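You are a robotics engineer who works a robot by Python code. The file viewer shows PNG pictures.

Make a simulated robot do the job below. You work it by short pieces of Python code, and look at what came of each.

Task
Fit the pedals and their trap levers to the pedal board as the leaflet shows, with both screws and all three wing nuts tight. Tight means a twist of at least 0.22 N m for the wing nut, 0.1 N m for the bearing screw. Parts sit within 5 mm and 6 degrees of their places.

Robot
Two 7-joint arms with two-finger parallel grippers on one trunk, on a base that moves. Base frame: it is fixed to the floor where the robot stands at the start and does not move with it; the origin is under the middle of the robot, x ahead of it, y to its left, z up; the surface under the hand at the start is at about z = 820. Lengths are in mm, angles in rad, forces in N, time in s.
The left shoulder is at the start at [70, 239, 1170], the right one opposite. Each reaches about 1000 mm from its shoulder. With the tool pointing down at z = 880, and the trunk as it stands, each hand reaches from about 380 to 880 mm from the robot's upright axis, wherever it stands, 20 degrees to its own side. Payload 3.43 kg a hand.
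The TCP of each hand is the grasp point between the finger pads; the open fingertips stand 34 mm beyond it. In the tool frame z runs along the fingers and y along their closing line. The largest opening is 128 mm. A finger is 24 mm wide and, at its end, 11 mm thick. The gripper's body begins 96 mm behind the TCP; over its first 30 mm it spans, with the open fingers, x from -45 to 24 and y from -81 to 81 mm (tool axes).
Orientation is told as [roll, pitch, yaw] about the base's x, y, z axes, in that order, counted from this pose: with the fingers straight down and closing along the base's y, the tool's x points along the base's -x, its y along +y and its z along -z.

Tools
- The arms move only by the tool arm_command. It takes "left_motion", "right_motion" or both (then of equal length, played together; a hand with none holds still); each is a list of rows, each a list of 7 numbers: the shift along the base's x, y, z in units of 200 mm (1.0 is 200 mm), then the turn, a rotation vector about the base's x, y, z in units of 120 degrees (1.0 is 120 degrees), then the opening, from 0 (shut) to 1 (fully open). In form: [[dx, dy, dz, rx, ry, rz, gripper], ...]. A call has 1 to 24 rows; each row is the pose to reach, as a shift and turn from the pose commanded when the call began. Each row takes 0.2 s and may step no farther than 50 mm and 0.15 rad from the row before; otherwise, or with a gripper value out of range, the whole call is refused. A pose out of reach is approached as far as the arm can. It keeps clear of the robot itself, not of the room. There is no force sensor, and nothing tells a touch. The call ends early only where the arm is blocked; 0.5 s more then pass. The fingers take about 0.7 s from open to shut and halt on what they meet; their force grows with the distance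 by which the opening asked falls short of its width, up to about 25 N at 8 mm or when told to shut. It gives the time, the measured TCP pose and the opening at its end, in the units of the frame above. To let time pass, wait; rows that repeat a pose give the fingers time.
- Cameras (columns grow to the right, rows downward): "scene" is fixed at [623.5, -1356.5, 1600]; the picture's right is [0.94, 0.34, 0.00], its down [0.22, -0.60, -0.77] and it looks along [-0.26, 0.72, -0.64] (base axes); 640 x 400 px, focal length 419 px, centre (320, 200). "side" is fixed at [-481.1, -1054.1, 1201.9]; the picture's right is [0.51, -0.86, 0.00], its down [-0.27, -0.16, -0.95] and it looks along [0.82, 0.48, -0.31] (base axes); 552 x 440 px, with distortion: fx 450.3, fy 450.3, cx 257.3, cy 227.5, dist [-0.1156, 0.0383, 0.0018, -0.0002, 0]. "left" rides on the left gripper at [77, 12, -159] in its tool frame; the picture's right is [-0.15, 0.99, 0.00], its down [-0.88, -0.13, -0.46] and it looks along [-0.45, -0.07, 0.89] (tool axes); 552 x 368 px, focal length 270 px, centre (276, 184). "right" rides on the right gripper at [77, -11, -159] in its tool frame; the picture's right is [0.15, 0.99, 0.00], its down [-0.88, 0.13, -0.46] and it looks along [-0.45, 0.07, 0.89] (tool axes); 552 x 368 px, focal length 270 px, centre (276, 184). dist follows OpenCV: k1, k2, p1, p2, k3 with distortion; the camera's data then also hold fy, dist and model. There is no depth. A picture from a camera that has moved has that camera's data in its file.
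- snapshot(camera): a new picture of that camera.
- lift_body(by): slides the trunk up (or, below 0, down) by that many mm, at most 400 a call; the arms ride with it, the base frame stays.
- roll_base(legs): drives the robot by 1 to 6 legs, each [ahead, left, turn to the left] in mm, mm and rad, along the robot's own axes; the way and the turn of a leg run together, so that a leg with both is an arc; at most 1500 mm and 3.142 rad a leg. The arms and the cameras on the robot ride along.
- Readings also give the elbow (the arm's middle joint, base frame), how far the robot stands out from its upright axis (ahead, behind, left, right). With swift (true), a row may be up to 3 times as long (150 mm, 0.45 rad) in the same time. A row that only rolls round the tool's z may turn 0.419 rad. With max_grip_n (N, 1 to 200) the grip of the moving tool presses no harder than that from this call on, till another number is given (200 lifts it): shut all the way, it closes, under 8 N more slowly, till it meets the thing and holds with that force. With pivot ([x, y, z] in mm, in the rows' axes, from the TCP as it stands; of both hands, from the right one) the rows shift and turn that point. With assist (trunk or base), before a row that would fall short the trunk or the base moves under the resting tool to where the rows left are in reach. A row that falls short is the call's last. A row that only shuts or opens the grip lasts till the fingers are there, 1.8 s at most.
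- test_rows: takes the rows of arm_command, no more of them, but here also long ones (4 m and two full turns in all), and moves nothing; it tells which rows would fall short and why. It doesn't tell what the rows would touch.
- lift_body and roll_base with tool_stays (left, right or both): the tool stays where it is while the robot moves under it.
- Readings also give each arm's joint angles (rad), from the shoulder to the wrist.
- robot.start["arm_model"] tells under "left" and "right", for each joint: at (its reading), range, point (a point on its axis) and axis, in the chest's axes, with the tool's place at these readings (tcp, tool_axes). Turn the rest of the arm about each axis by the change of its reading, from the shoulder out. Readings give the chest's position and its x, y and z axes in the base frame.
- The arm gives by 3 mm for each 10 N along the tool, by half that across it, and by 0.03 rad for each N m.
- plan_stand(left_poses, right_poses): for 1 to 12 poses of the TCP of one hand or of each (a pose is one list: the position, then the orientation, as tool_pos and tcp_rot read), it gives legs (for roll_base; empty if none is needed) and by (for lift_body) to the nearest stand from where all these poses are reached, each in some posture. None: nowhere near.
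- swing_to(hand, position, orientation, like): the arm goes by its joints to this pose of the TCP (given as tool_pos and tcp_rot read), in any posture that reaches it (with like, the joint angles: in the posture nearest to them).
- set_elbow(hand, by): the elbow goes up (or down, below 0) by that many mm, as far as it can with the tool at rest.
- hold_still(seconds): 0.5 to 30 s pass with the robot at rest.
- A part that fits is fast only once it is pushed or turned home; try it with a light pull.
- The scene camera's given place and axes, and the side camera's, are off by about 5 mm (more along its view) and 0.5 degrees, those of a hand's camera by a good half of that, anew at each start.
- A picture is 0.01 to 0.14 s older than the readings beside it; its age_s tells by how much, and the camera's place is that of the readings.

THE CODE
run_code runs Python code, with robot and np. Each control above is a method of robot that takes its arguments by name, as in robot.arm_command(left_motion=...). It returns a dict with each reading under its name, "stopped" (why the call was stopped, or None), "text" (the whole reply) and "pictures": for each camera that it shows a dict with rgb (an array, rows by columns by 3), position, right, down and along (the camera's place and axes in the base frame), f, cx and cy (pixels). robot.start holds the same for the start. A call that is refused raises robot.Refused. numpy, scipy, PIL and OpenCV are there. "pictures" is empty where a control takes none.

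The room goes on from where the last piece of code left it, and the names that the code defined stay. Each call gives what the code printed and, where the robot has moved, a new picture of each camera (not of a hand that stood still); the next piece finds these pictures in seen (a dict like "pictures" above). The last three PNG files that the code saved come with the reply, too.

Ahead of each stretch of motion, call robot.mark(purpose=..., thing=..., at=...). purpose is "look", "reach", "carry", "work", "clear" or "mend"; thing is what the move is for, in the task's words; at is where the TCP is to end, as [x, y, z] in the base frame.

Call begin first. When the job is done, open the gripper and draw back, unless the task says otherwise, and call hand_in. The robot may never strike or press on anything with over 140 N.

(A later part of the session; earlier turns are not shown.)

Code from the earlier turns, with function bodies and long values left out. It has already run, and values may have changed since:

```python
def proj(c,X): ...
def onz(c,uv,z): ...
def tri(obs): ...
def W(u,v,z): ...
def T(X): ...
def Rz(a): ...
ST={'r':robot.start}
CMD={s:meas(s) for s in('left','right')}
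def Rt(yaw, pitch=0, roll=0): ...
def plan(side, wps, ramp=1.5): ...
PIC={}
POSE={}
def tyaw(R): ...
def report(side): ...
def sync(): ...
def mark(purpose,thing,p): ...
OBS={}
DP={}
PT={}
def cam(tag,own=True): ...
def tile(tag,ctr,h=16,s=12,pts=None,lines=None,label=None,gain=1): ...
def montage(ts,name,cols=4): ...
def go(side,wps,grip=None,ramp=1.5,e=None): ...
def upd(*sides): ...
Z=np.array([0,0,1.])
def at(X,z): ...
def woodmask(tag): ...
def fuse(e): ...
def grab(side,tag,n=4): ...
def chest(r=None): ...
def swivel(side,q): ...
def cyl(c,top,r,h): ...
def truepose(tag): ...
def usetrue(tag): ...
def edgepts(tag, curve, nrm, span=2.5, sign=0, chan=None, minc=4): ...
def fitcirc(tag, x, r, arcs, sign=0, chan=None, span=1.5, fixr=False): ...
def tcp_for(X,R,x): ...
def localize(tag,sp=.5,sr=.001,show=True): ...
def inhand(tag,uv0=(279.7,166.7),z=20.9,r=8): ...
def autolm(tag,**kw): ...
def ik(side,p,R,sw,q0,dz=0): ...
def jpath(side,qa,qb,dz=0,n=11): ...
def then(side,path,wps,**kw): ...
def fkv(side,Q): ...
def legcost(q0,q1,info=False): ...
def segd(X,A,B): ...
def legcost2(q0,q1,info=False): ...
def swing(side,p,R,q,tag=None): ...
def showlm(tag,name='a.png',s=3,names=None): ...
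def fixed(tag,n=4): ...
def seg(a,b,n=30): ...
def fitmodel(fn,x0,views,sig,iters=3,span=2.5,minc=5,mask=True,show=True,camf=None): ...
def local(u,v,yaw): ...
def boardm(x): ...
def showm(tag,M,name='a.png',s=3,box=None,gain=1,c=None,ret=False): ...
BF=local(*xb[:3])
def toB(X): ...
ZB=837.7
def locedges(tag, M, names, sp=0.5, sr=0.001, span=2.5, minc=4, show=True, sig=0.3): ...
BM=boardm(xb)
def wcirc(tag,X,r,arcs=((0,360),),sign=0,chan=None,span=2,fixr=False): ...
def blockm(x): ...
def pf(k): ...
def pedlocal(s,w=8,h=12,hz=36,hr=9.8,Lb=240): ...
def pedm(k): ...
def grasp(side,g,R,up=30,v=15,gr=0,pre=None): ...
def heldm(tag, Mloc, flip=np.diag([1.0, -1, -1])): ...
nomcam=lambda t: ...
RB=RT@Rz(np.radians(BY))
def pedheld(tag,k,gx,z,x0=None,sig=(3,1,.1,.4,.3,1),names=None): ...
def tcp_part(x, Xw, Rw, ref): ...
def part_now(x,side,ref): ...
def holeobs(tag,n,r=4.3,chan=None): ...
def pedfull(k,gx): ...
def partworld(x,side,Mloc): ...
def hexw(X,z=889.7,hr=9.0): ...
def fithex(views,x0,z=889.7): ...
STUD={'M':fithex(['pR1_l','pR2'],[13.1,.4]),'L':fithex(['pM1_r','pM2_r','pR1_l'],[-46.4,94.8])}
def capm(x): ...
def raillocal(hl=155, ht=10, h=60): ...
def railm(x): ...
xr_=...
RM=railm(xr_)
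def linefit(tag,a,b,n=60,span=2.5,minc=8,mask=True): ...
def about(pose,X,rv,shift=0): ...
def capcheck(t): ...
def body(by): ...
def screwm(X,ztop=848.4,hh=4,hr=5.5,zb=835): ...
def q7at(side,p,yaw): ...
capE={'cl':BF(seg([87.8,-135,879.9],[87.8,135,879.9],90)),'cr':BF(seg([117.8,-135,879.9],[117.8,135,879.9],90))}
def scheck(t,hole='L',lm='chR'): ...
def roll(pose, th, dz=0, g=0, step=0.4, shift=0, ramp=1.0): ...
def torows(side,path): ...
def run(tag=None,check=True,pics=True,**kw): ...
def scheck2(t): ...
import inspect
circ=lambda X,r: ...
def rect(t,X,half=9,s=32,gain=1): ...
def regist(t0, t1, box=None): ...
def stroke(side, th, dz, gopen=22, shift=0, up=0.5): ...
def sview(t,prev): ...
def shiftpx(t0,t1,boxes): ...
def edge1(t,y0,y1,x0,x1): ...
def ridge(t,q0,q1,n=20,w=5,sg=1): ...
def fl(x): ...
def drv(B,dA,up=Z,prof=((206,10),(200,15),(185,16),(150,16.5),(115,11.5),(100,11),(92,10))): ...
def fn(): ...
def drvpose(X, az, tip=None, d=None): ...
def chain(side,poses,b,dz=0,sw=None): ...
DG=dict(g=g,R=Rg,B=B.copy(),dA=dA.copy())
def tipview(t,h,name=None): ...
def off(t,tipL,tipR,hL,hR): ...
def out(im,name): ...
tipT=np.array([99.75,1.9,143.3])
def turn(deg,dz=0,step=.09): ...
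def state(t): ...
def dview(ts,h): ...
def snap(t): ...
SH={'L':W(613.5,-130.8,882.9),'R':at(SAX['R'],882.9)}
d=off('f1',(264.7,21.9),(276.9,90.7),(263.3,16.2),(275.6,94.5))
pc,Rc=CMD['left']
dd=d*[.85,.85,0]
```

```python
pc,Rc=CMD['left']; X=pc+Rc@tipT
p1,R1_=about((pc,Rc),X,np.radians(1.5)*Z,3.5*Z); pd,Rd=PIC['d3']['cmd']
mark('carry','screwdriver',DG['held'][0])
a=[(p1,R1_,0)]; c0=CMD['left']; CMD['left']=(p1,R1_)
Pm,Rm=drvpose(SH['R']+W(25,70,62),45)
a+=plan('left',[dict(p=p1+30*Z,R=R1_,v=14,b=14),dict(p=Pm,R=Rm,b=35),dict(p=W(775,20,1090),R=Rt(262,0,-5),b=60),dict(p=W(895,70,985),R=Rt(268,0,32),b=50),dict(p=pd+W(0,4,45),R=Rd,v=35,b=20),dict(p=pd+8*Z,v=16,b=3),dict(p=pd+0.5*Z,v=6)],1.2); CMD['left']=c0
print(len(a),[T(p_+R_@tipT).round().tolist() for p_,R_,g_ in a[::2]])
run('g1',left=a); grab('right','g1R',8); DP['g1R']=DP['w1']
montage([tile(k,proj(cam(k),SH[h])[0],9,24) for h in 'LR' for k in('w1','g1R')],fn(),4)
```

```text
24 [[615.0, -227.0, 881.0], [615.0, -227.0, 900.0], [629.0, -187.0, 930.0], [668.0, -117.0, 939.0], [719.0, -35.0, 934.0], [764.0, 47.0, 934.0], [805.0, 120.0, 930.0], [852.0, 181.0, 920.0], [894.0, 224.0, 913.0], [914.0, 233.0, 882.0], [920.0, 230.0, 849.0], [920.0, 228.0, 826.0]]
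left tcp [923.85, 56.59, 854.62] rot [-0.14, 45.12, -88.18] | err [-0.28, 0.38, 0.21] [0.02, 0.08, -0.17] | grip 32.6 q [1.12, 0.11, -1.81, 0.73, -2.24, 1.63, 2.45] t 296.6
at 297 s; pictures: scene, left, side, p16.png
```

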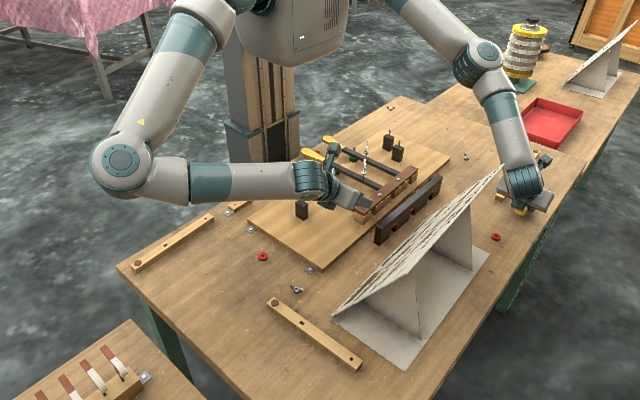

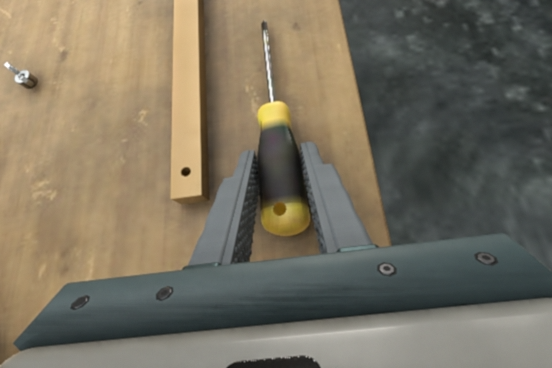

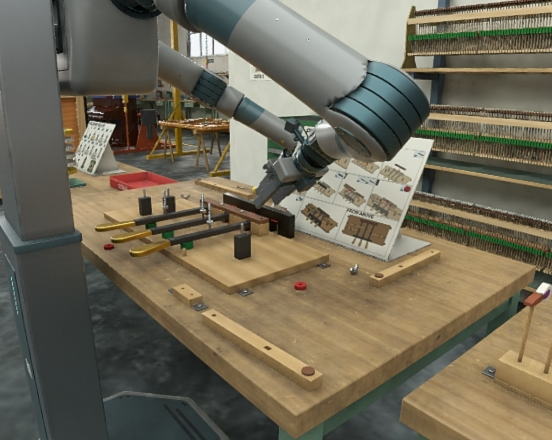

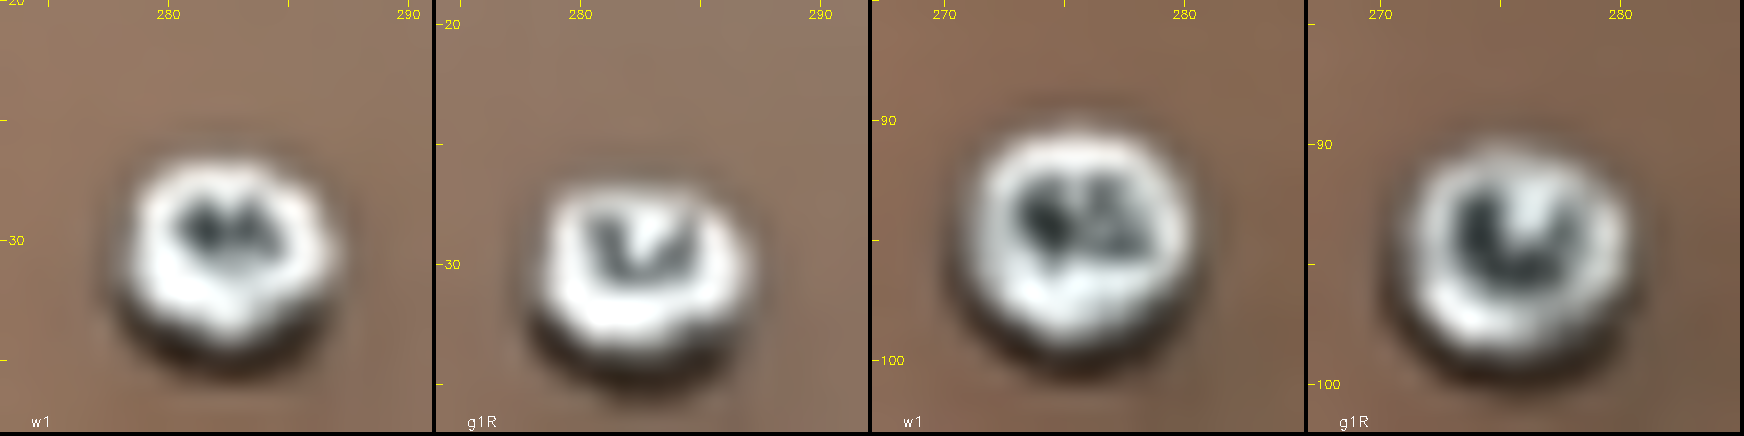

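```python
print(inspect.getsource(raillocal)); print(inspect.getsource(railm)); print(xr_)
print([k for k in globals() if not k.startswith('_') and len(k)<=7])
def views(X,n=8,maxd=600):
    L=[]
    for t,e in PIC.items():
        if e['cam'] not in('left','right'): continue
        cc=cam(t)
        if (X-cc['position'])@cc['along']>50:
            q=proj(cc,X)[0]
            if 4<q[0]<548 and 4<q[1]<250 and np.linalg.norm(X-cc['position'])<maxd: L.append((round(np.linalg.norm(X-cc['position'])),t,q.round()))
    L.sort(key=lambda a:a[0]); return L[:n]
DW={'R':BF([-122.7,-136.8,855]),'L':BF([-122.7,137,855])}
for h in 'RL': print(h,[(a,t,q.tolist(),t in DP) for a,t,q in views(DW[h],30)])
```

```text
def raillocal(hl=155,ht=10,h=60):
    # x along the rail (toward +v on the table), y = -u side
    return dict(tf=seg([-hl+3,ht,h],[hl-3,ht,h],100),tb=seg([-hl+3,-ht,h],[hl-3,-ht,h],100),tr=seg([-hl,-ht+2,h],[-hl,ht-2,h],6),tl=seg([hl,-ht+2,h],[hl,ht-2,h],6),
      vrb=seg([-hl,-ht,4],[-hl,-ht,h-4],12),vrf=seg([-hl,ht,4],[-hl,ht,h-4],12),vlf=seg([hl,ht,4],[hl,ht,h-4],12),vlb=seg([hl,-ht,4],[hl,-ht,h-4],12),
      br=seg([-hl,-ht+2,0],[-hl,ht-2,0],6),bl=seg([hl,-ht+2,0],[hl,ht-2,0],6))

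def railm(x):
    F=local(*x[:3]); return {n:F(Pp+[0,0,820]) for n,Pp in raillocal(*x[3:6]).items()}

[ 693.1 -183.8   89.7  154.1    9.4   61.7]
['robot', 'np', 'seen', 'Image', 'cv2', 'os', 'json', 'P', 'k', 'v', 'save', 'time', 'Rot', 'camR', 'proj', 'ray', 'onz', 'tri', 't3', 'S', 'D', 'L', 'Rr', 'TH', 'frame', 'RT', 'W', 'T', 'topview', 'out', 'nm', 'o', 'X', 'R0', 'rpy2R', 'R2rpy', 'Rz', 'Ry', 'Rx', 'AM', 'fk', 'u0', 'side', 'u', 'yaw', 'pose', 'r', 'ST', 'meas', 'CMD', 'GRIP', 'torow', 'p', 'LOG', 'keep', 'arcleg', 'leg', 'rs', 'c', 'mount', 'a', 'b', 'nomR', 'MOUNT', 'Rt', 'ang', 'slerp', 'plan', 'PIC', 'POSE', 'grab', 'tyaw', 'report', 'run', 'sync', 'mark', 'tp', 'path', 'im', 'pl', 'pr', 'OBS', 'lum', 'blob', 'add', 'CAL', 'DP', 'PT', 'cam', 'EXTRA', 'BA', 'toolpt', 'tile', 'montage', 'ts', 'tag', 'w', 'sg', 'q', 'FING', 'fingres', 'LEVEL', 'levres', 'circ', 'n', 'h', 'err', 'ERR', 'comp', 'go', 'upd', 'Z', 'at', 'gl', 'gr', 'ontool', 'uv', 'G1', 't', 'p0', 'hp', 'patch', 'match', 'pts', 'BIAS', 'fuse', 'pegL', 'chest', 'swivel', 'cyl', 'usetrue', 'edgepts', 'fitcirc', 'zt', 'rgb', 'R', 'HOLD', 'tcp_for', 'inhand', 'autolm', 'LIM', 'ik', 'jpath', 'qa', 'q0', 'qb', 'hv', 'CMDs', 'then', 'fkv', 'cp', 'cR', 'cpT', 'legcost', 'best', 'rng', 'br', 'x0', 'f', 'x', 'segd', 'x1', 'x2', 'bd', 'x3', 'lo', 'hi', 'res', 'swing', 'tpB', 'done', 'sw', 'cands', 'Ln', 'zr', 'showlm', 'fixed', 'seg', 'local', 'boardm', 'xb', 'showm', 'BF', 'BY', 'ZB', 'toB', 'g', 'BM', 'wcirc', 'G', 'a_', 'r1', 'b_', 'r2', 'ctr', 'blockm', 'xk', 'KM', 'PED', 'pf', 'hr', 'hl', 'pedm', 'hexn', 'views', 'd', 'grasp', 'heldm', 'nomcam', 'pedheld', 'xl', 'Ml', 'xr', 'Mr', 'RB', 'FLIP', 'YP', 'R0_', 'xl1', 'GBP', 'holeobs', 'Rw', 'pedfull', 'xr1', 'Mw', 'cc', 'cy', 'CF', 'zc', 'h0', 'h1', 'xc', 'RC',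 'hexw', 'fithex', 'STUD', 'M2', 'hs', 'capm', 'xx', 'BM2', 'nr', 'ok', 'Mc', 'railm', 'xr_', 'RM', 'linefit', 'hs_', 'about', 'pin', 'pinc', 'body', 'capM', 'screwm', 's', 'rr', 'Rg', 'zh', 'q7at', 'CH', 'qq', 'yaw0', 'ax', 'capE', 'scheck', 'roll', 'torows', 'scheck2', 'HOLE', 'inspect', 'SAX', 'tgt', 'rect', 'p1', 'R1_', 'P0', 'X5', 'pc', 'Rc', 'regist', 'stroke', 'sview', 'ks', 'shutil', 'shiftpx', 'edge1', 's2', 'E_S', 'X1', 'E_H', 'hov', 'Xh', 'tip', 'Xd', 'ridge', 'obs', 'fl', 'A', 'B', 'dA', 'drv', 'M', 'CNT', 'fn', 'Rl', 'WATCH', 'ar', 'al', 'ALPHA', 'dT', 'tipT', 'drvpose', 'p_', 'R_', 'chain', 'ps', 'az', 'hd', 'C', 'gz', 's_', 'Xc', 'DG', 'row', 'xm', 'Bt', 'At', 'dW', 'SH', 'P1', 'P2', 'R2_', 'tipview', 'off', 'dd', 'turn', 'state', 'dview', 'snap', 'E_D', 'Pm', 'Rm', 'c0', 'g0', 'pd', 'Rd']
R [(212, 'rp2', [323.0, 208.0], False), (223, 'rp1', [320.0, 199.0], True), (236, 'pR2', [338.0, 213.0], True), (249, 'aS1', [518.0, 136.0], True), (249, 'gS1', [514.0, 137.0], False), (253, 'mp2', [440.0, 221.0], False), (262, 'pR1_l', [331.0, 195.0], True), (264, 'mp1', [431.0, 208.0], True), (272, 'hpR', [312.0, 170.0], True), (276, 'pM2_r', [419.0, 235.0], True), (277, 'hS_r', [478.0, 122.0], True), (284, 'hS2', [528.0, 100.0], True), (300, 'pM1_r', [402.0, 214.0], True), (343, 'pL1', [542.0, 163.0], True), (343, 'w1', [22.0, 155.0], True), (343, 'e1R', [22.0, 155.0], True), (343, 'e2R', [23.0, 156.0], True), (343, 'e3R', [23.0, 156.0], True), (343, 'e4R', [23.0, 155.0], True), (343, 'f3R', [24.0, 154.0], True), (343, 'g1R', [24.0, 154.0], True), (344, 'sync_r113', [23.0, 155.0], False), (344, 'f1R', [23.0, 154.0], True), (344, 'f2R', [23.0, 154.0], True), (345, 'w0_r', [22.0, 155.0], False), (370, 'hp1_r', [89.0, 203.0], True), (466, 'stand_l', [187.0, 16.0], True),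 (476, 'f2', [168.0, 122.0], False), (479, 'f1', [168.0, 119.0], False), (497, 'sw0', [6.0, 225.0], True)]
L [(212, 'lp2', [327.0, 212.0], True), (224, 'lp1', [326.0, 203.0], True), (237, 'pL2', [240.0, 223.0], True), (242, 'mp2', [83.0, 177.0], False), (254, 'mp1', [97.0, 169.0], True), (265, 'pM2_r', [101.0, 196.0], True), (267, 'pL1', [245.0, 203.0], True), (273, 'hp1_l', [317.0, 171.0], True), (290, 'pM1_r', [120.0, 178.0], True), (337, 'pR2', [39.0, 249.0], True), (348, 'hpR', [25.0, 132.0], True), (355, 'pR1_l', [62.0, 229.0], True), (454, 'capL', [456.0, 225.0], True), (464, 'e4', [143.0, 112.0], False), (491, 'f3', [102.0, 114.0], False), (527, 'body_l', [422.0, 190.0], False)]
at 297 s; pictures: none, as the robot has not moved
```

```python
def dowm(X,r=4,z0=ZB,z1=None):
    z1=z1 or X[2]; return [np.array(circ(at(X,z),r)) for z in(z0,z1)]
VS={'R':['rp1','pR2','aS1','mp1','hpR','pM2_r','hS_r','pM1_r'],'L':['lp2','lp1','pL2','mp1','pM2_r','pL1','hp1_l','pM1_r']}
montage([tile(t,proj(cam(t),at(DW[h],847))[0],20,12,lines=[proj(cam(t),m) for m in dowm(DW[h])]) for h in 'RL' for t in VS[h]],fn(),4)
print(STUD)
```

```text
{'M': array([ 12.9,   2. , 887.3]), 'L': array([-47.1,  96.2, 888.5])}
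at 297 s; pictures: p17.png
```

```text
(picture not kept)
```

```python
OD={'R':{'aS1':(516.3,135.7),'mp1':(432.7,208.9),'pM2_r':(420.3,235.8),'hS_r':(476.2,122.5),'pM1_r':(402.5,214.7)},'L':{'mp1':(95.1,169.8),'pM2_r':(99.2,196.7),'pM1_r':(118.4,178.5)}}
for h in 'RL':
    print(h,[np.round(toB(onz(cam(t),q,855.7)),1).tolist() for t,q in OD[h].items()])
X,res=tri([(cam(t),q) for t,q in OD['R'].items()]); print(toB(X),res)
print([ (n,toB(PT[n]).round(1).tolist()) for n in('pegL','pegM','pegR','GL','GM','GR')])
c=cam('g1R'); 
ln=lambda y,z:np.array([BF([x,y,z]) for x in np.linspace(-140,60,20)])
M={f'{y}{z}{s}':ln(y+s*8,z) for y in(-95,0) for z in(868,) for s in(1,-1)}
showm('g1R',{**M,**RM},fn(),s=3,box=(0,0,552,260))
```

```text
R [[-124.0, -137.8, 855.7], [-122.8, -138.2, 855.7], [-122.6, -137.5, 855.7], [-123.6, -138.5, 855.7], [-122.7, -137.5, 855.7]]
L [[-123.1, 138.0, 855.7], [-123.5, 138.5, 855.7], [-122.8, 138.3, 855.7]]
[-123.2 -138.   855.1] [[-0.6, 0.9], [-0.7, -0.1], [-0.0, 0.2], [0.2, -0.1], [0.1, 0.1]]
[('pegL', [-92.2, 94.3, 845.3]), ('pegM', [-92.2, -0.4, 845.3]), ('pegR', [-92.1, -95.1, 845.3]), ('GL', [-91.7, 93.6, 854.7]), ('GM', [-92.0, -0.6, 852.3]), ('GR', [-91.8, -94.6, 853.9])]
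at 297 s; pictures: p18.png
```

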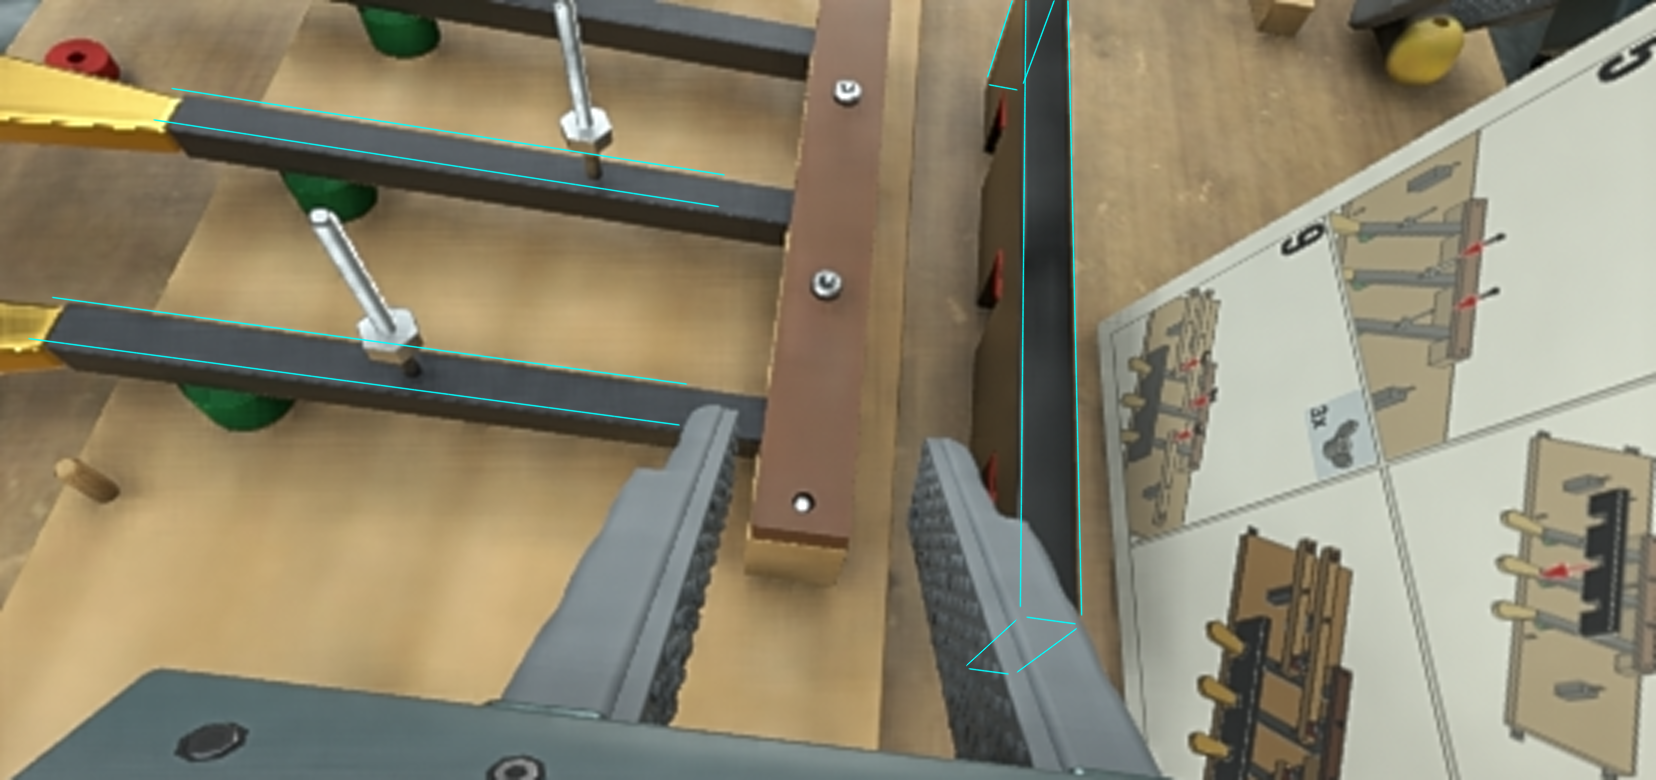

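```python
DW={'R':BF([-123,-138,855.5]),'L':BF([-123,138,855.5])}
upd('left','right'); p,R=POSE['left']
dirA=(PT['As']-PT['Ar'])*[1,1,0]; dirA/=np.linalg.norm(dirA); yA=np.degrees(np.arctan2(T(dirA)[1],T(dirA)[0])); gA=at(PT['Ar']+dirA*90,857.5); print(yA,T(gA))
gRail=W(xr_[0],xr_[1],890); yRail=xr_[2]+180
mark('clear','screwdriver',p+45*Z)
run(None,left=[(*CMD['left'],52)],pics=False)
mark('reach','rail and long trap lever',gA)
al=go('left',[dict(p=p+50*Z,R=Rz(np.radians(-6))@R,v=25,b=20),dict(p=W(895,110,950),R=Rt(200,0,18),g=46),dict(p=gA+W(8,-8,72),R=Rt(120),g=42,b=15),dict(p=gA+40*Z,R=Rt(yA),v=25)])
ar=go('right',[dict(p=W(655,-275,975),R=Rt(270,0,28),v=20,w=.07),dict(p=gRail+62*Z,R=Rt(yRail),g=42,v=20,w=.07,b=20),dict(p=gRail+38*Z,v=15)])
print(len(al),len(ar))
run('hA',left=al,right=ar); upd('left','right')
```

```text
92.01336000212083 [849.3 167.  857.5]
26 16
left tcp [850.03, 167.86, 897.99] rot [0.07, 0.13, 92.23] | err [0.47, 1.25, 0.7] [-0.11, 0.14, 0.04] | grip 42.7 q [1.33, 0.83, -1.88, 1.48, -1.71, 1.08, -0.82] t 305.2
right tcp [693.72, -182.37, 929.04] rot [-0.16, 0.03, -90.3] | err [0.17, 0.26, 1.4] [0.04, 0.18, 0.08] | grip 42.5 q [0.91, 0.25, -1.38, 1.87, -2.19, 1.74, -0.07] t 305.2
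at 305 s; pictures: scene, right, left, side
```

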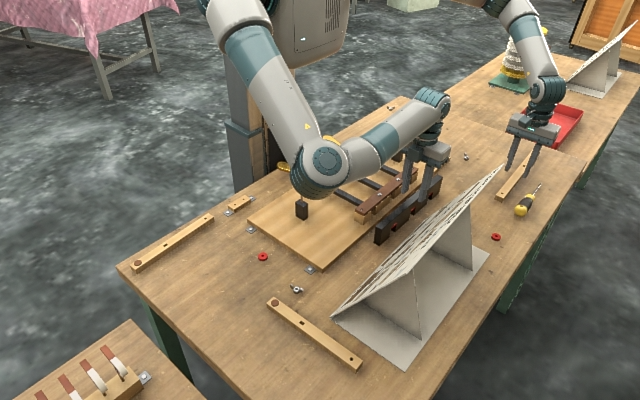

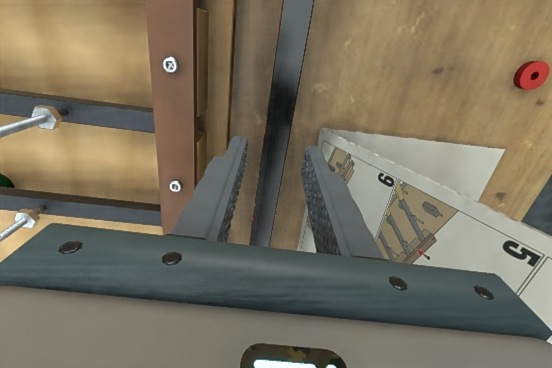

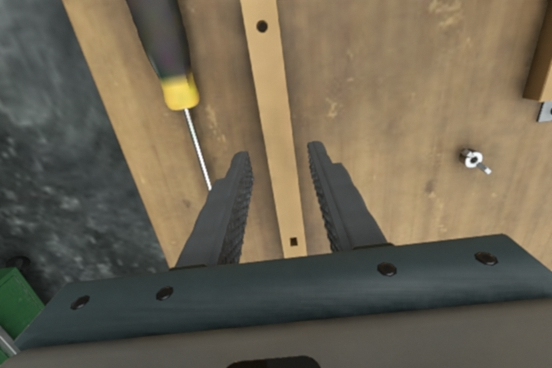

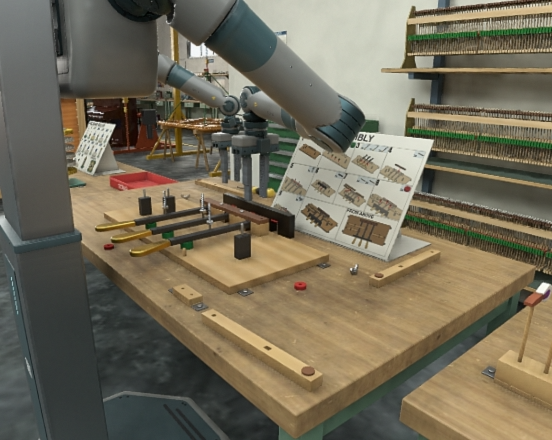

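```python
print(T(ST['r']['right_elbow']),T(ST['r']['left_elbow'])); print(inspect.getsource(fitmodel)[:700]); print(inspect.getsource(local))
autolm('hA_l',Ar=-5,As=-4,N2=-3.5); localize('hA_l')
autolm('hA_r',R3=-4) if 'R3' in PT else None
PT.setdefault('R3',W(914.8,-99.7,828)); autolm('hA_r',R3=-4); locedges('hA_r',{**BM,**capE},['back','cl','cr'],minc=3)
def levlocal(w=11,x0=-15,x1=318): return dict(l=seg([x0+3,w,0],[x1-3,w,0],100),r=seg([x0+3,-w,0],[x1-3,-w,0],100),e0=seg([x0,-w+2,0],[x0,w-2,0],6),e1=seg([x1,-w+2,0],[x1,w-2,0],6))
def levm(x):
    F=local(*x[:3]); return {n:F(Pp+[0,0,838]) for n,Pp in levlocal(*x[3:6]).items()}
xA=np.array([*T(PT['Ar'])[:2],yA,11,-15,318])
montage([showm('hA_l',levm(xA),s=3,box=(130,0,430,270),ret=True),showm('hA_r',{**RM,'a':np.array(circ(SH['L'],5.2)),'b':np.array(circ(SH['R'],5.2))},s=3,box=(130,0,430,270),ret=True)],fn(),2)
```

```text
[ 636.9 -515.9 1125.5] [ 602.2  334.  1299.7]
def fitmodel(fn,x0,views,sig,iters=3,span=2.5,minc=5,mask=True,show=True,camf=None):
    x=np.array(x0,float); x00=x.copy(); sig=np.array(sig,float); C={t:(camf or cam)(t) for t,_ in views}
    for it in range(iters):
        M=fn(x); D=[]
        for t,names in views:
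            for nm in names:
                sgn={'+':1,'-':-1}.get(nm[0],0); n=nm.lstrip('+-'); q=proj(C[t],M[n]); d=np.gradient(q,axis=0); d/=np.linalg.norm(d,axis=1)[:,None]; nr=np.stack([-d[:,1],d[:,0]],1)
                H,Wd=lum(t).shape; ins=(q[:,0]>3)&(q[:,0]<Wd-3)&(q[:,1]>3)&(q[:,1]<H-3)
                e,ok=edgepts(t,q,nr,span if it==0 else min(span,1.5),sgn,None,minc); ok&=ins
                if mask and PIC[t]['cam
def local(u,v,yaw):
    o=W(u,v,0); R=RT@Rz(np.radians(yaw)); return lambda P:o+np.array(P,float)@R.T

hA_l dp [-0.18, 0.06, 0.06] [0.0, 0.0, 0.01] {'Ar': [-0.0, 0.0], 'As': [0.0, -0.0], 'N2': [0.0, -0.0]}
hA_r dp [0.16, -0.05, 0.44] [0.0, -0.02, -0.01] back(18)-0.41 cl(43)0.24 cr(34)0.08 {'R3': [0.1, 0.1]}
at 305 s; pictures: p19.png
```

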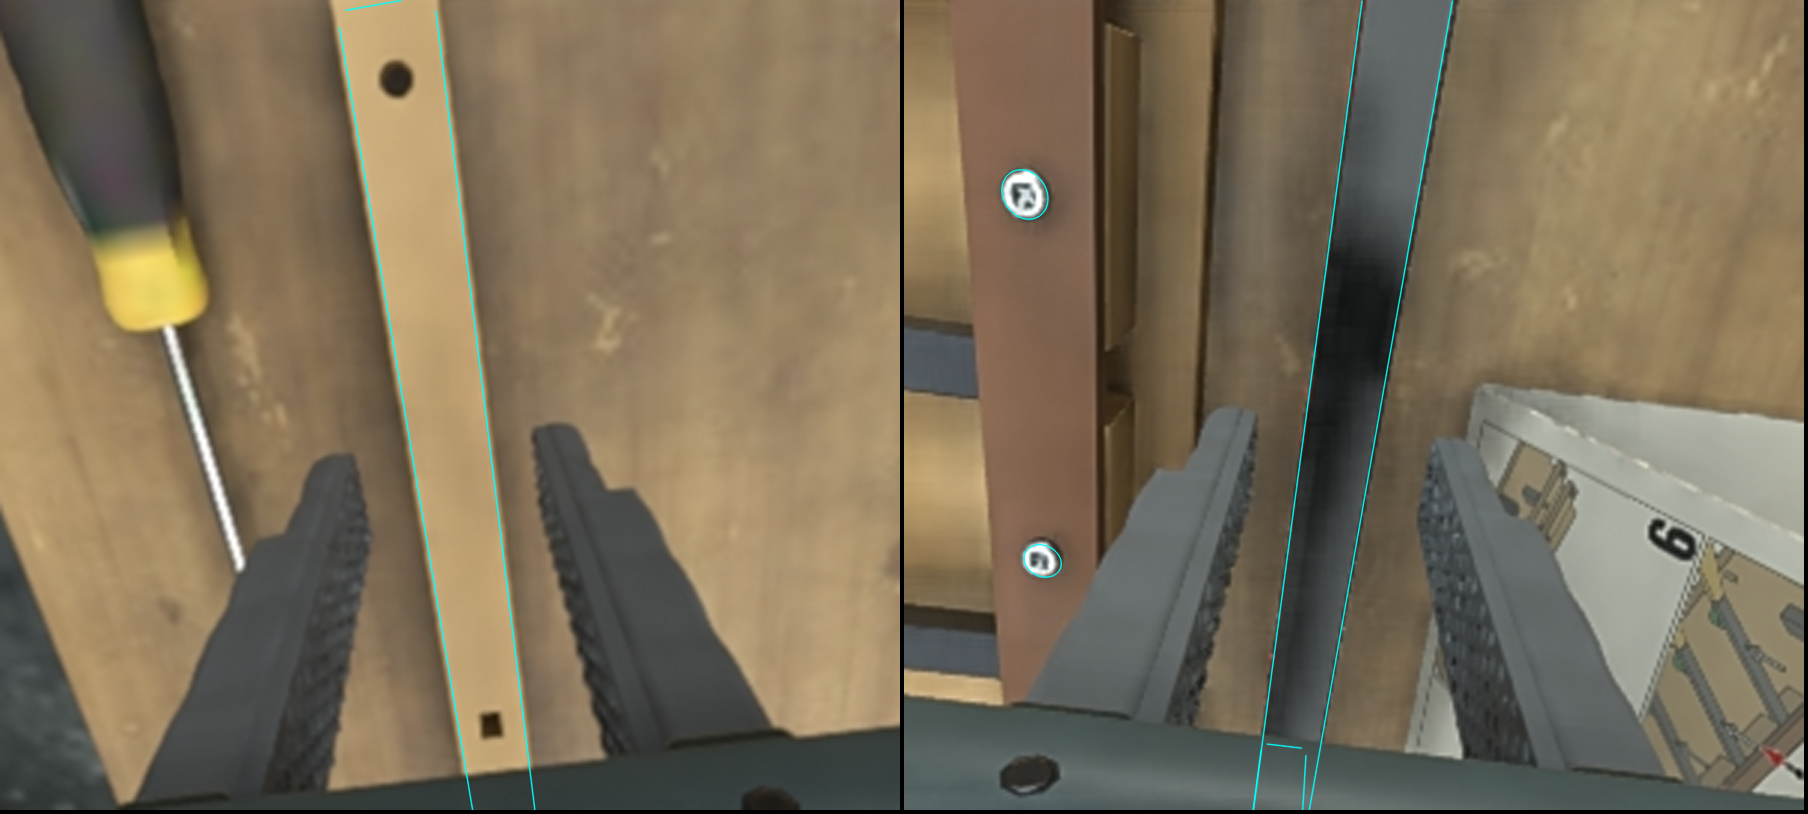

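```python
xA=fitmodel(levm,[*xA[:3],12,-22,318],[('hA_l',['l','r'])],[.3,.01,.2,1,.01,.01])
PT['sL']=SH['L'].copy(); PT['sR']=SH['R'].copy()
x2=fitmodel(railm,xr_,[('hA_r',['tf','tb'])],[.5,.01,.2,.01,.5,.01])
al=go('left',[dict(p=gA,R=Rt(xA[2]),v=14)]); ar=go('right',[dict(p=W(x2[0],xr_[1],890),R=Rt(x2[2]+180),v=14)])
n=max(len(al),len(ar))+1; al+=[al[-1]]*(n-len(al)); ar+=[ar[-1]]*(n-len(ar))
run('aA',left=al,right=ar)
run('gA',left=[(*CMD['left'],0)]*2,right=[(*CMD['right'],0)]*2)
for t in('aA','gA'):
    autolm(t+'_r',sL=6,sR=5); locedges(t+'_r',{**BM,**capE},['back','cl','cr'],minc=3)
    print('rail centre in tool',truepose(t+'_r')[1].T@(W(x2[0],xr_[1],881.7)-truepose(t+'_r')[0]))
    fitmodel(railm,x2,[(t+'_r',['tf','tb'])],[.5,.01,.2,.01,.5,.01])
montage([showm('gA_l',levm(xA),s=3,box=(130,0,430,270),ret=True),showm('gA_r',{**railm(x2),'a':np.array(circ(SH['L'],5.2)),'b':np.array(circ(SH['R'],5.2))},s=3,box=(130,0,430,270),ret=True)],fn(),2)
```

```text
x [852.51, 77.05, 91.99, 11.91, -22.0, 318.0] 
sd [0.12, 0.01, 0.08, 0.09, 0.01, 0.01]
hA_l:l(60) 0.00  hA_l:r(62) -0.00
x [693.46, -183.84, 89.56, 154.1, 9.99, 61.72] 
sd [0.09, 0.01, 0.09, 0.01, 0.09, 0.01]
hA_r:tf(58) 0.00  hA_r:tb(54) -0.06
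left tcp [849.37, 166.67, 856.92] rot [0.09, 0.07, 92.24] | err [0.75, 0.99, 0.1] [-0.18, 0.22, 0.31] | grip 42.7 q [1.26, 0.8, -1.88, 1.41, -1.73, 1.02, -0.83] t 306.6
right tcp [691.98, -183.76, 889.02] rot [-0.24, 0.0, -90.29] | err [-1.08, 0.22, -0.0] [0.04, 0.4, 0.22] | grip 42.5 q [0.87, 0.26, -1.42, 1.81, -2.24, 1.67, -0.1] t 306.6
left tcp [848.64, 166.11, 856.39] rot [0.16, -0.02, 92.07] | err [0.02, 0.43, -0.44] [-0.1, 0.29, 0.14] | grip 23.5 q [1.26, 0.79, -1.88, 1.41, -1.73, 1.02, -0.83] t 307.4
right tcp [692.68, -183.89, 889.49] rot [-0.16, -0.21, -90.35] | err [-0.39, 0.09, 0.48] [-0.17, 0.32, 0.17] | grip 20.0 q [0.87, 0.26, -1.42, 1.81, -2.24, 1.67, -0.1] t 307.4
aA_r dp [0.18, -0.66, -0.65] [-0.01, 0.02, -0.02] back(15)-0.12 cl(41)0.11 cr(31)0.20 {'sL': [-1.3, -0.6], 'sR': [-0.8, 0.8]}
rail centre in tool [-1.   1.5  7.6]
x [692.96, -183.84, 89.51, 154.1, 9.9, 61.72] 
sd [0.09, 0.01, 0.09, 0.01, 0.07, 0.01]
aA_r:tf(47) 0.02  aA_r:tb(34) -0.03
gA_r dp [-0.03, -1.03, -0.01] [-0.01, 0.02, -0.0] back(18)-0.22 cl(45)0.22 cr(40)0.18 {'sL': [-1.9, -0.5], 'sR': [-1.0, 0.7]}
rail centre in tool [-0.8  1.   7.3]
x [692.28, -183.84, 89.59, 154.1, 9.92, 61.72] 
sd [0.13, 0.01, 0.11, 0.01, 0.06, 0.01]
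gA_r:tf(23) 0.02  gA_r:tb(26) -0.06
at 307 s; pictures: scene, right, left, side, p20.png
```

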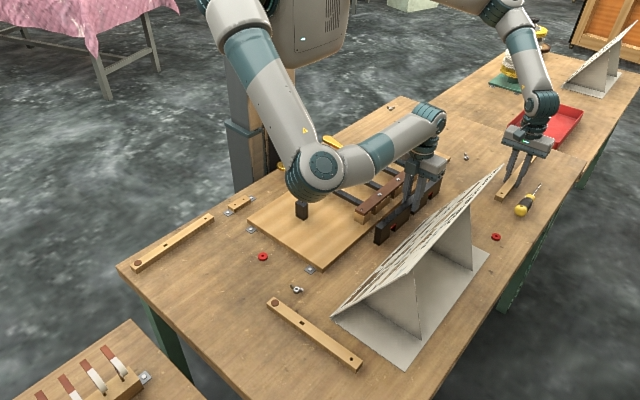

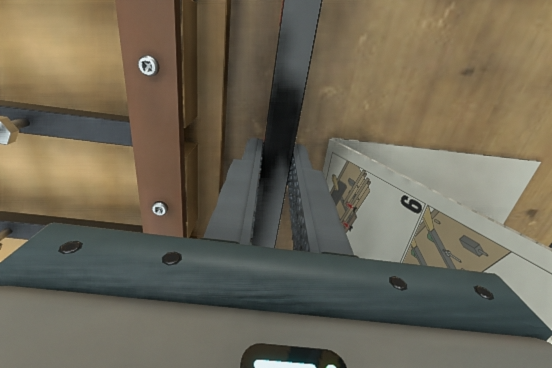

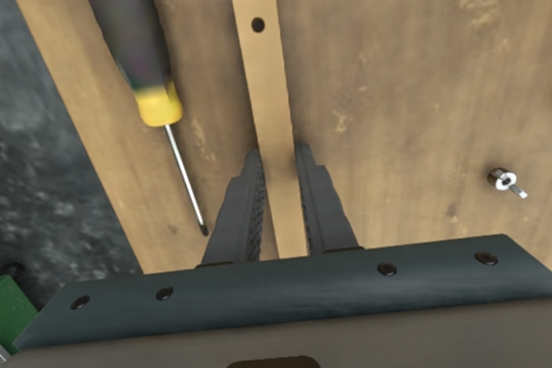

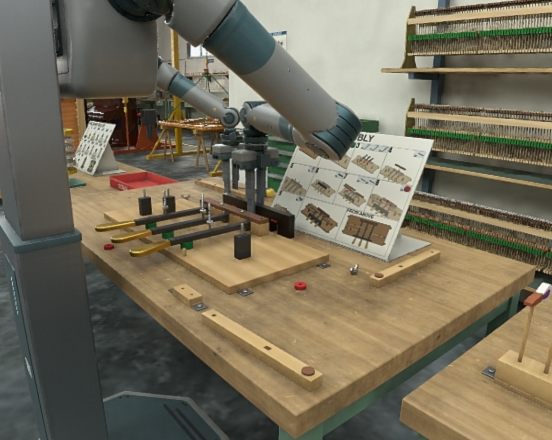

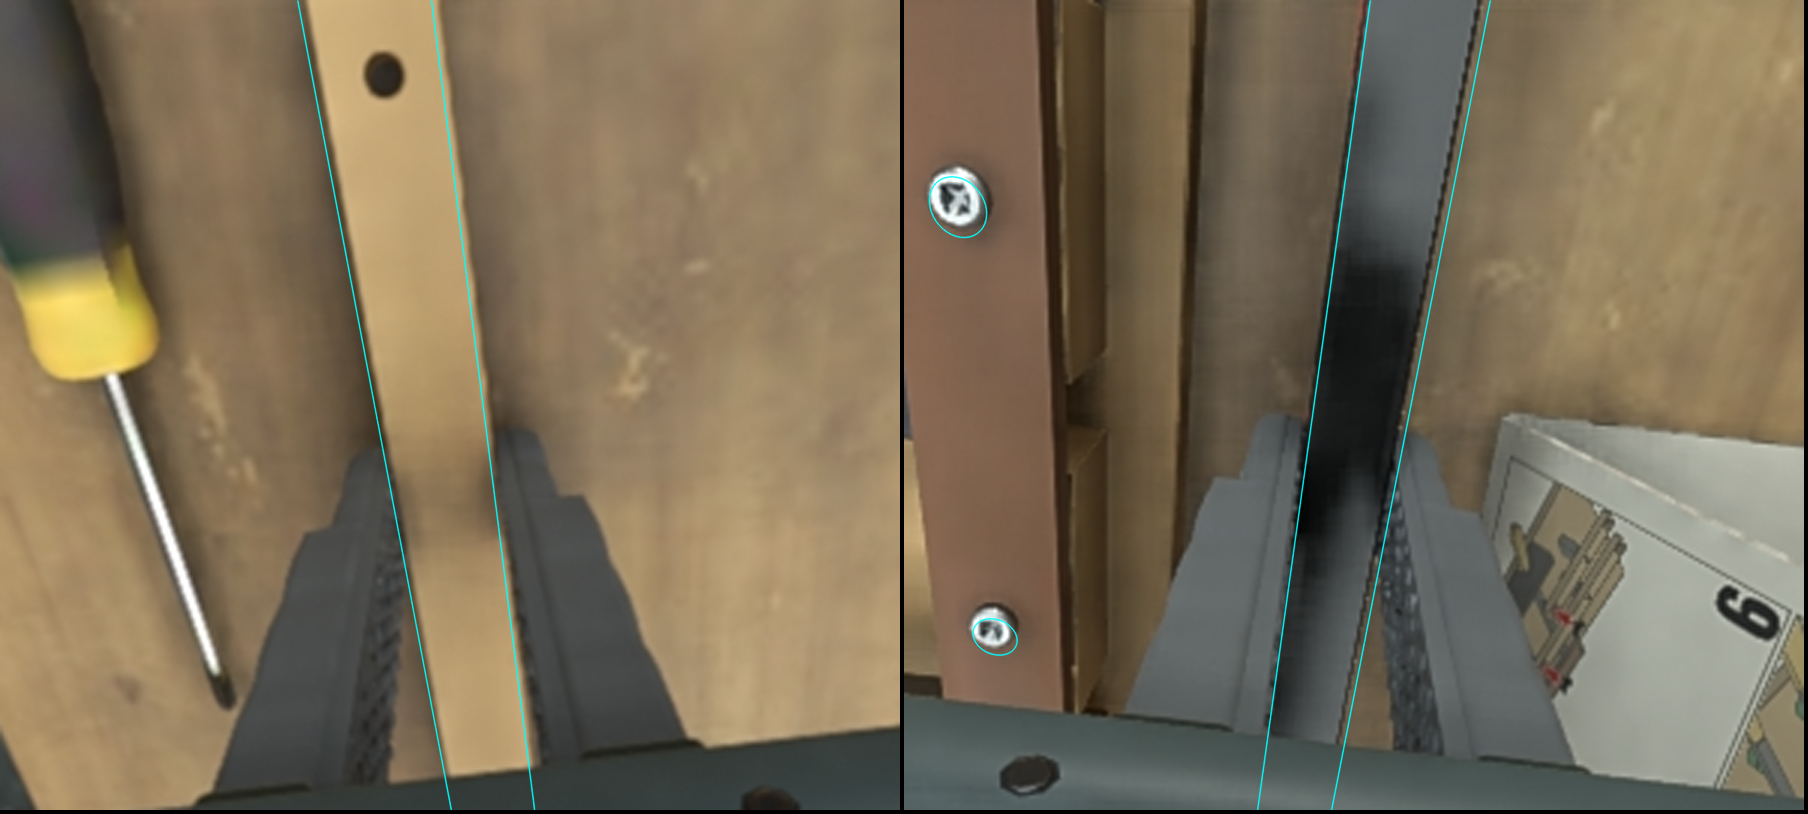

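```python
PT['sL']=W(613.5,-130.8,882.2); PT['sR']=W(615.2,-226.6,882.2)
for t in('aA_r','gA_r'): OBS.pop((t,'sL')); OBS.pop((t,'sR')); DP[t]=np.zeros(6)
OBS['gA_r','sL']=(np.array([147.0,66.3]),.4); OBS['gA_r','sR']=(np.array([159.3,210.3]),.4)
OBS['hA_r','sL']=(np.array([(1025-904)/3+130,194/3]),.4); OBS['hA_r','sR']=(np.array([(1041-904)/3+130,559/3]),.4)
for t in('hA_r','aA_r','gA_r'): locedges(t,{**BM,**capE},['back','cl','cr'],minc=3)
p,R=truepose('gA_r'); xRail=np.r_[R.T@(W(T(p)[0],xr_[1],881.7)-p),0,0,0]; print(xRail)
autolm('gA_l',N2=-4); localize('gA_l')
upd('left','right'); pl,Rl=POSE['left']; pr,Rr=POSE['right']
mark('carry','rail',BF([-123,0,907.5]))
al=go('left',[dict(p=pl+25*Z,v=14,b=10),dict(p=pl+W(-25,-15,150),v=35)])
ar=go('right',[dict(p=pr+25*Z,v=14,b=10),dict(p=pr+W(-10,0,135),v=35)])
run('uA',left=al,right=ar)
r=robot.roll_base(legs=[[-188,0,0]]); ST['r']=r; sync(); print(T([*r['robot x, y, heading'][:2],0]),r['robot x, y, heading'],r['stopped'])
for s in('left','right'): grab(s,'vA_'+s[0]); report(s)
upd('left','right')
```

```text
hA_r dp [0.19, 0.05, 0.46] [0.0, -0.02, 0.01] back(18)-0.43 cl(44)0.21 cr(34)0.06 {'R3': [0.1, 0.0], 'sL': [0.3, -0.0], 'sR': [0.8, 0.2]}
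aA_r dp [-0.01, -0.03, 0.05] [0.0, 0.01, -0.0] back(16)-0.07 cl(41)-0.09 cr(31)0.12 {}
gA_r dp [-0.2, 0.06, 0.89] [0.01, 0.02, 0.02] back(18)-0.23 cl(43)-0.03 cr(40)0.03 {'sL': [1.1, 0.0], 'sR': [1.1, 0.1]}
[0.6 0.  7.  0.  0.  0. ]
gA_l dp [0.14, 0.23, -0.12] [0.01, -0.01, -0.01] {'N2': [0.0, 0.0]}
left tcp [824.24, 151.59, 1006.81] rot [0.22, 0.01, 91.78] | err [0.62, 0.92, -0.02] [-0.13, 0.35, -0.16] | grip 23.5 q [1.5, 0.93, -1.85, 1.74, -1.67, 1.25, -0.7] t 309.4
right tcp [682.77, -183.09, 1023.55] rot [0.04, -0.04, -90.41] | err [-0.3, 0.89, -0.47] [-0.0, 0.11, 0.11] | grip 20.0 q [1.15, 0.26, -1.45, 2.01, -1.95, 1.74, 0.13] t 309.4
[  43.4 -197.4    0. ] [-33.7, -199.3, -0.383] None
left tcp [636.31, 152.57, 1007.34] rot [0.22, -0.04, 91.9] | err [0.0, 0.0, 0.0] [0.0, 0.0, 0.0] | grip 23.5 q [1.5, 0.93, -1.85, 1.74, -1.68, 1.25, -0.7] t 311.9
right tcp [495.45, -181.56, 1024.11] rot [0.0, 0.03, -90.18] | err [0.0, 0.0, 0.0] [0.0, 0.0, 0.0] | grip 20.0 q [1.15, 0.26, -1.45, 2.01, -1.95, 1.74, 0.13] t 311.9
at 312 s; pictures: scene, right, left, side
```

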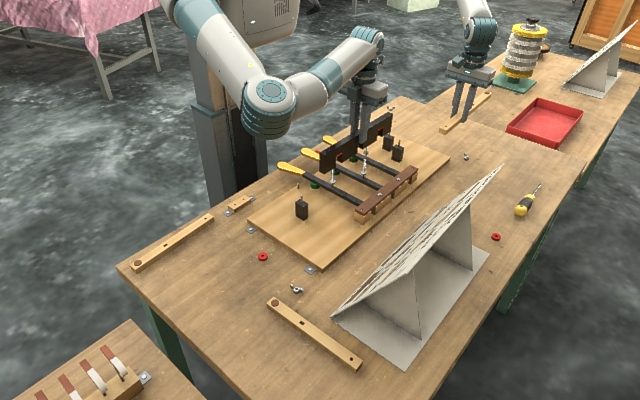

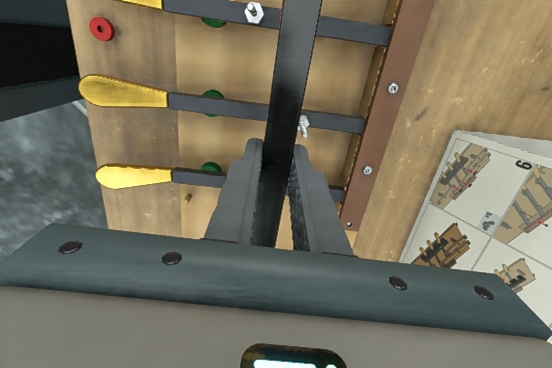

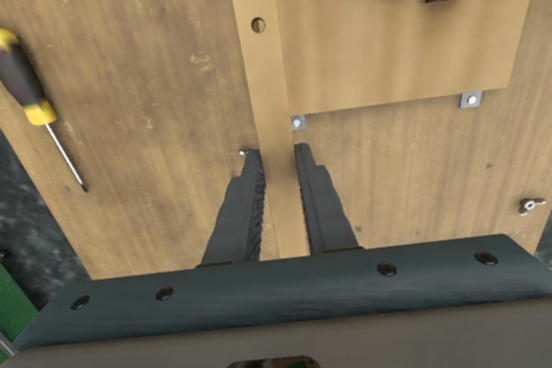

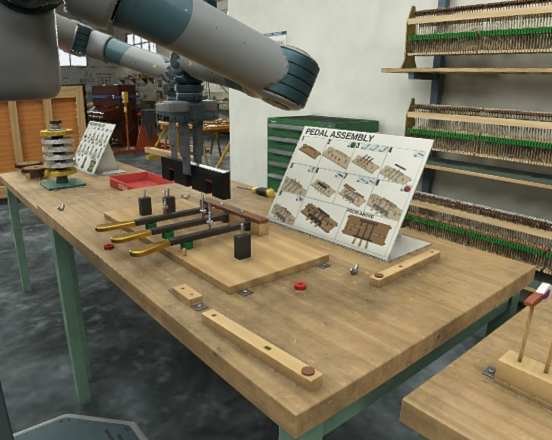

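```python
def railloc(hl=154.1,ht=10,h=62):  # origin: top centre; x along the rail
    return {n:Pp-[0,0,h] for n,Pp in raillocal(hl,ht,h).items()}
RL=railloc()
xRail=fitmodel(heldm('vA_r',RL),[0.6,0,7.3,0,0,0],[('vA_r',['tf','tb'])],[.01,.5,.01,.01,.01,.4],camf=nomcam)
RwRail=RB@Rz(np.pi/2); print(T(part_now(xRail,'right',[0,0,0])[1].T))
pT,RT_=tcp_part(xRail,BF([-123,0,872]),RwRail,[0,0,-62]); print(T(pT),tyaw(RT_))
ar=go('right',[dict(p=pT+W(25,0,82),R=RT_,v=35,b=30),dict(p=pT+35*Z,v=30,b=15),dict(p=pT,v=15)]); ar+=[ar[-1]]
al=go('left',[dict(p=W(524,25,988),R=Rt(90.72),v=24)])
run('pr1',left=al,right=ar); upd('left','right')
```

```text
x [0.6, -0.25, 7.3, 0.0, -0.0, 0.21] 
sd [0.01, 0.11, 0.01, 0.01, 0.01, 0.11]
vA_r:tf(19) -0.28  vA_r:tb(31) 0.25
[[ 0.  1.  0.]
 [-1.  0. -0.]
 [-0. -0.  1.]]
[ 388.7 -182.1  941.3] [  0.    0.  -89.1]
left tcp [523.7, 25.73, 987.82] rot [-0.04, 0.15, 90.57] | err [-0.3, 0.73, -0.18] [-0.15, -0.04, -0.15] | grip 23.5 q [1.44, 0.82, -1.88, 2.13, -1.88, 1.28, -0.19] t 314.2
right tcp [388.38, -181.72, 940.61] rot [-0.1, -0.05, -89.05] | err [-0.28, 0.43, -0.69] [-0.06, 0.1, 0.01] | grip 20.0 q [1.02, 0.24, -1.67, 2.16, -2.14, 1.68, 0.33] t 314.2
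at 314 s; pictures: scene, right, left, side
```

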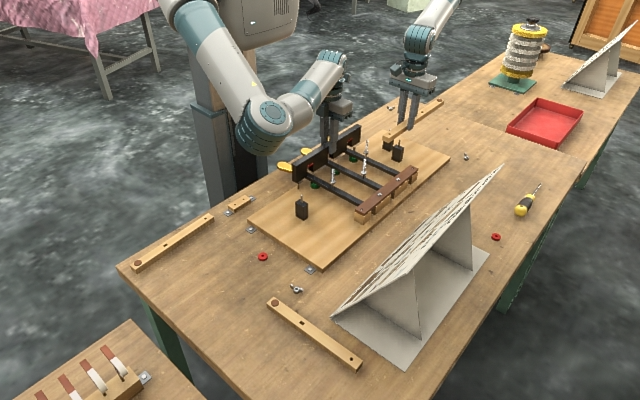

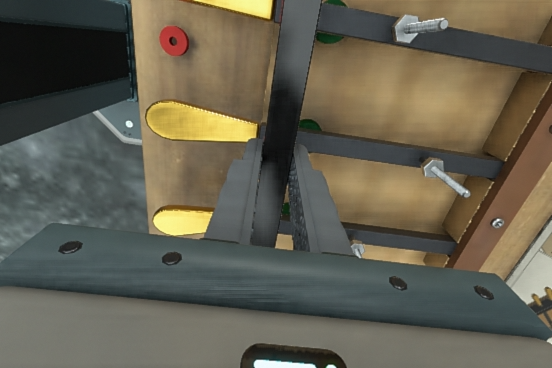

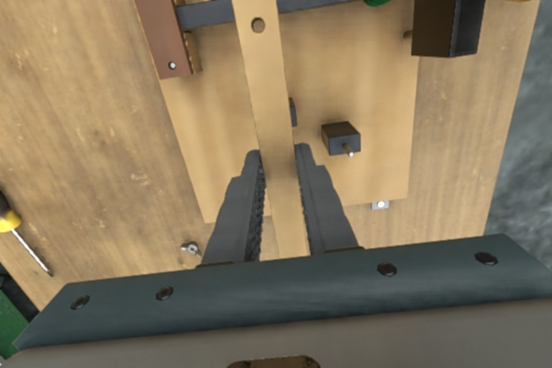

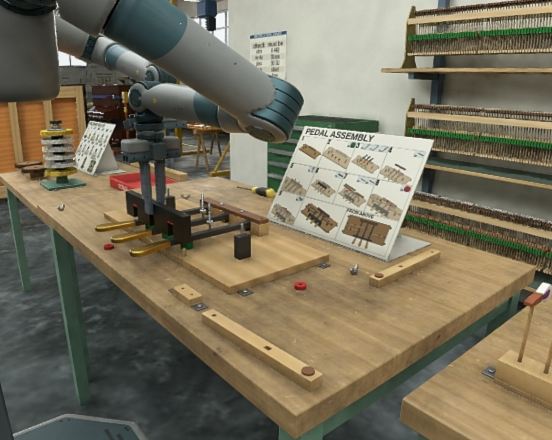

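```python
grab('left','pr1_l',8); grab('right','pr1_r',8)
autolm('pr1_r',R1=-4.5); locedges('pr1_r',{**BM,**capE},['front','cl','cr'],minc=3)
autolm('pr1_l',N2=-3,pinLF=2.5); locedges('pr1_l',{**BM,**capE},['front','left','back'],minc=3)
xRail=fitmodel(heldm('pr1_r',RL),xRail,[('pr1_r',['tf','tb'])],[.01,.5,.01,.01,.01,.4],camf=nomcam)
def railw(x=None):
    X,R=part_now(xRail if x is None else x,'right',[0,0,0]); return {n:X+Pp@R.T for n,Pp in RL.items()}
def railrep():
    for h,s in(('L',138),('R',-138)): print(h,'hole at',np.round(toB(part_now(xRail,'right',[s,0,-62])[0]),2).tolist())
railrep()
M={**railw(),**{f'd{i}':m for i,m in enumerate(dowm(DW['L']))}}
montage([showm('pr1_l',M,s=9,box=(395,0,495,90),gain=1.6,ret=True),showm('pr1_l',{},s=9,box=(395,0,495,90),gain=1.6,ret=True),showm('pr1_r',{**railw(),'f':BM['front']},s=4,box=(180,0,400,250),gain=1.2,ret=True)],fn(),2)
```

```text
pr1_r dp [0.56, 1.05, 0.63] [0.03, -0.05, -0.03] front(20)-0.18 cl(52)0.10 cr(36)-0.08 {'R1': [0.4, 0.1]}
pr1_l dp [-0.55, 0.33, -0.13] [0.07, 0.03, 0.05] front(31)-0.05 left(11)-0.18 back(29)-0.06 {'N2': [-0.1, 0.5], 'pinLF': [-0.2, -0.1]}
x [0.6, -0.08, 7.3, 0.0, -0.0, 0.09] 
sd [0.01, 0.13, 0.01, 0.01, 0.01, 0.13]
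pr1_r:tf(19) -0.10  pr1_r:tb(25) 0.23
L hole at [-122.59, 137.17, 871.09]
R hole at [-121.96, -138.83, 871.44]
at 314 s; pictures: p21.png
```

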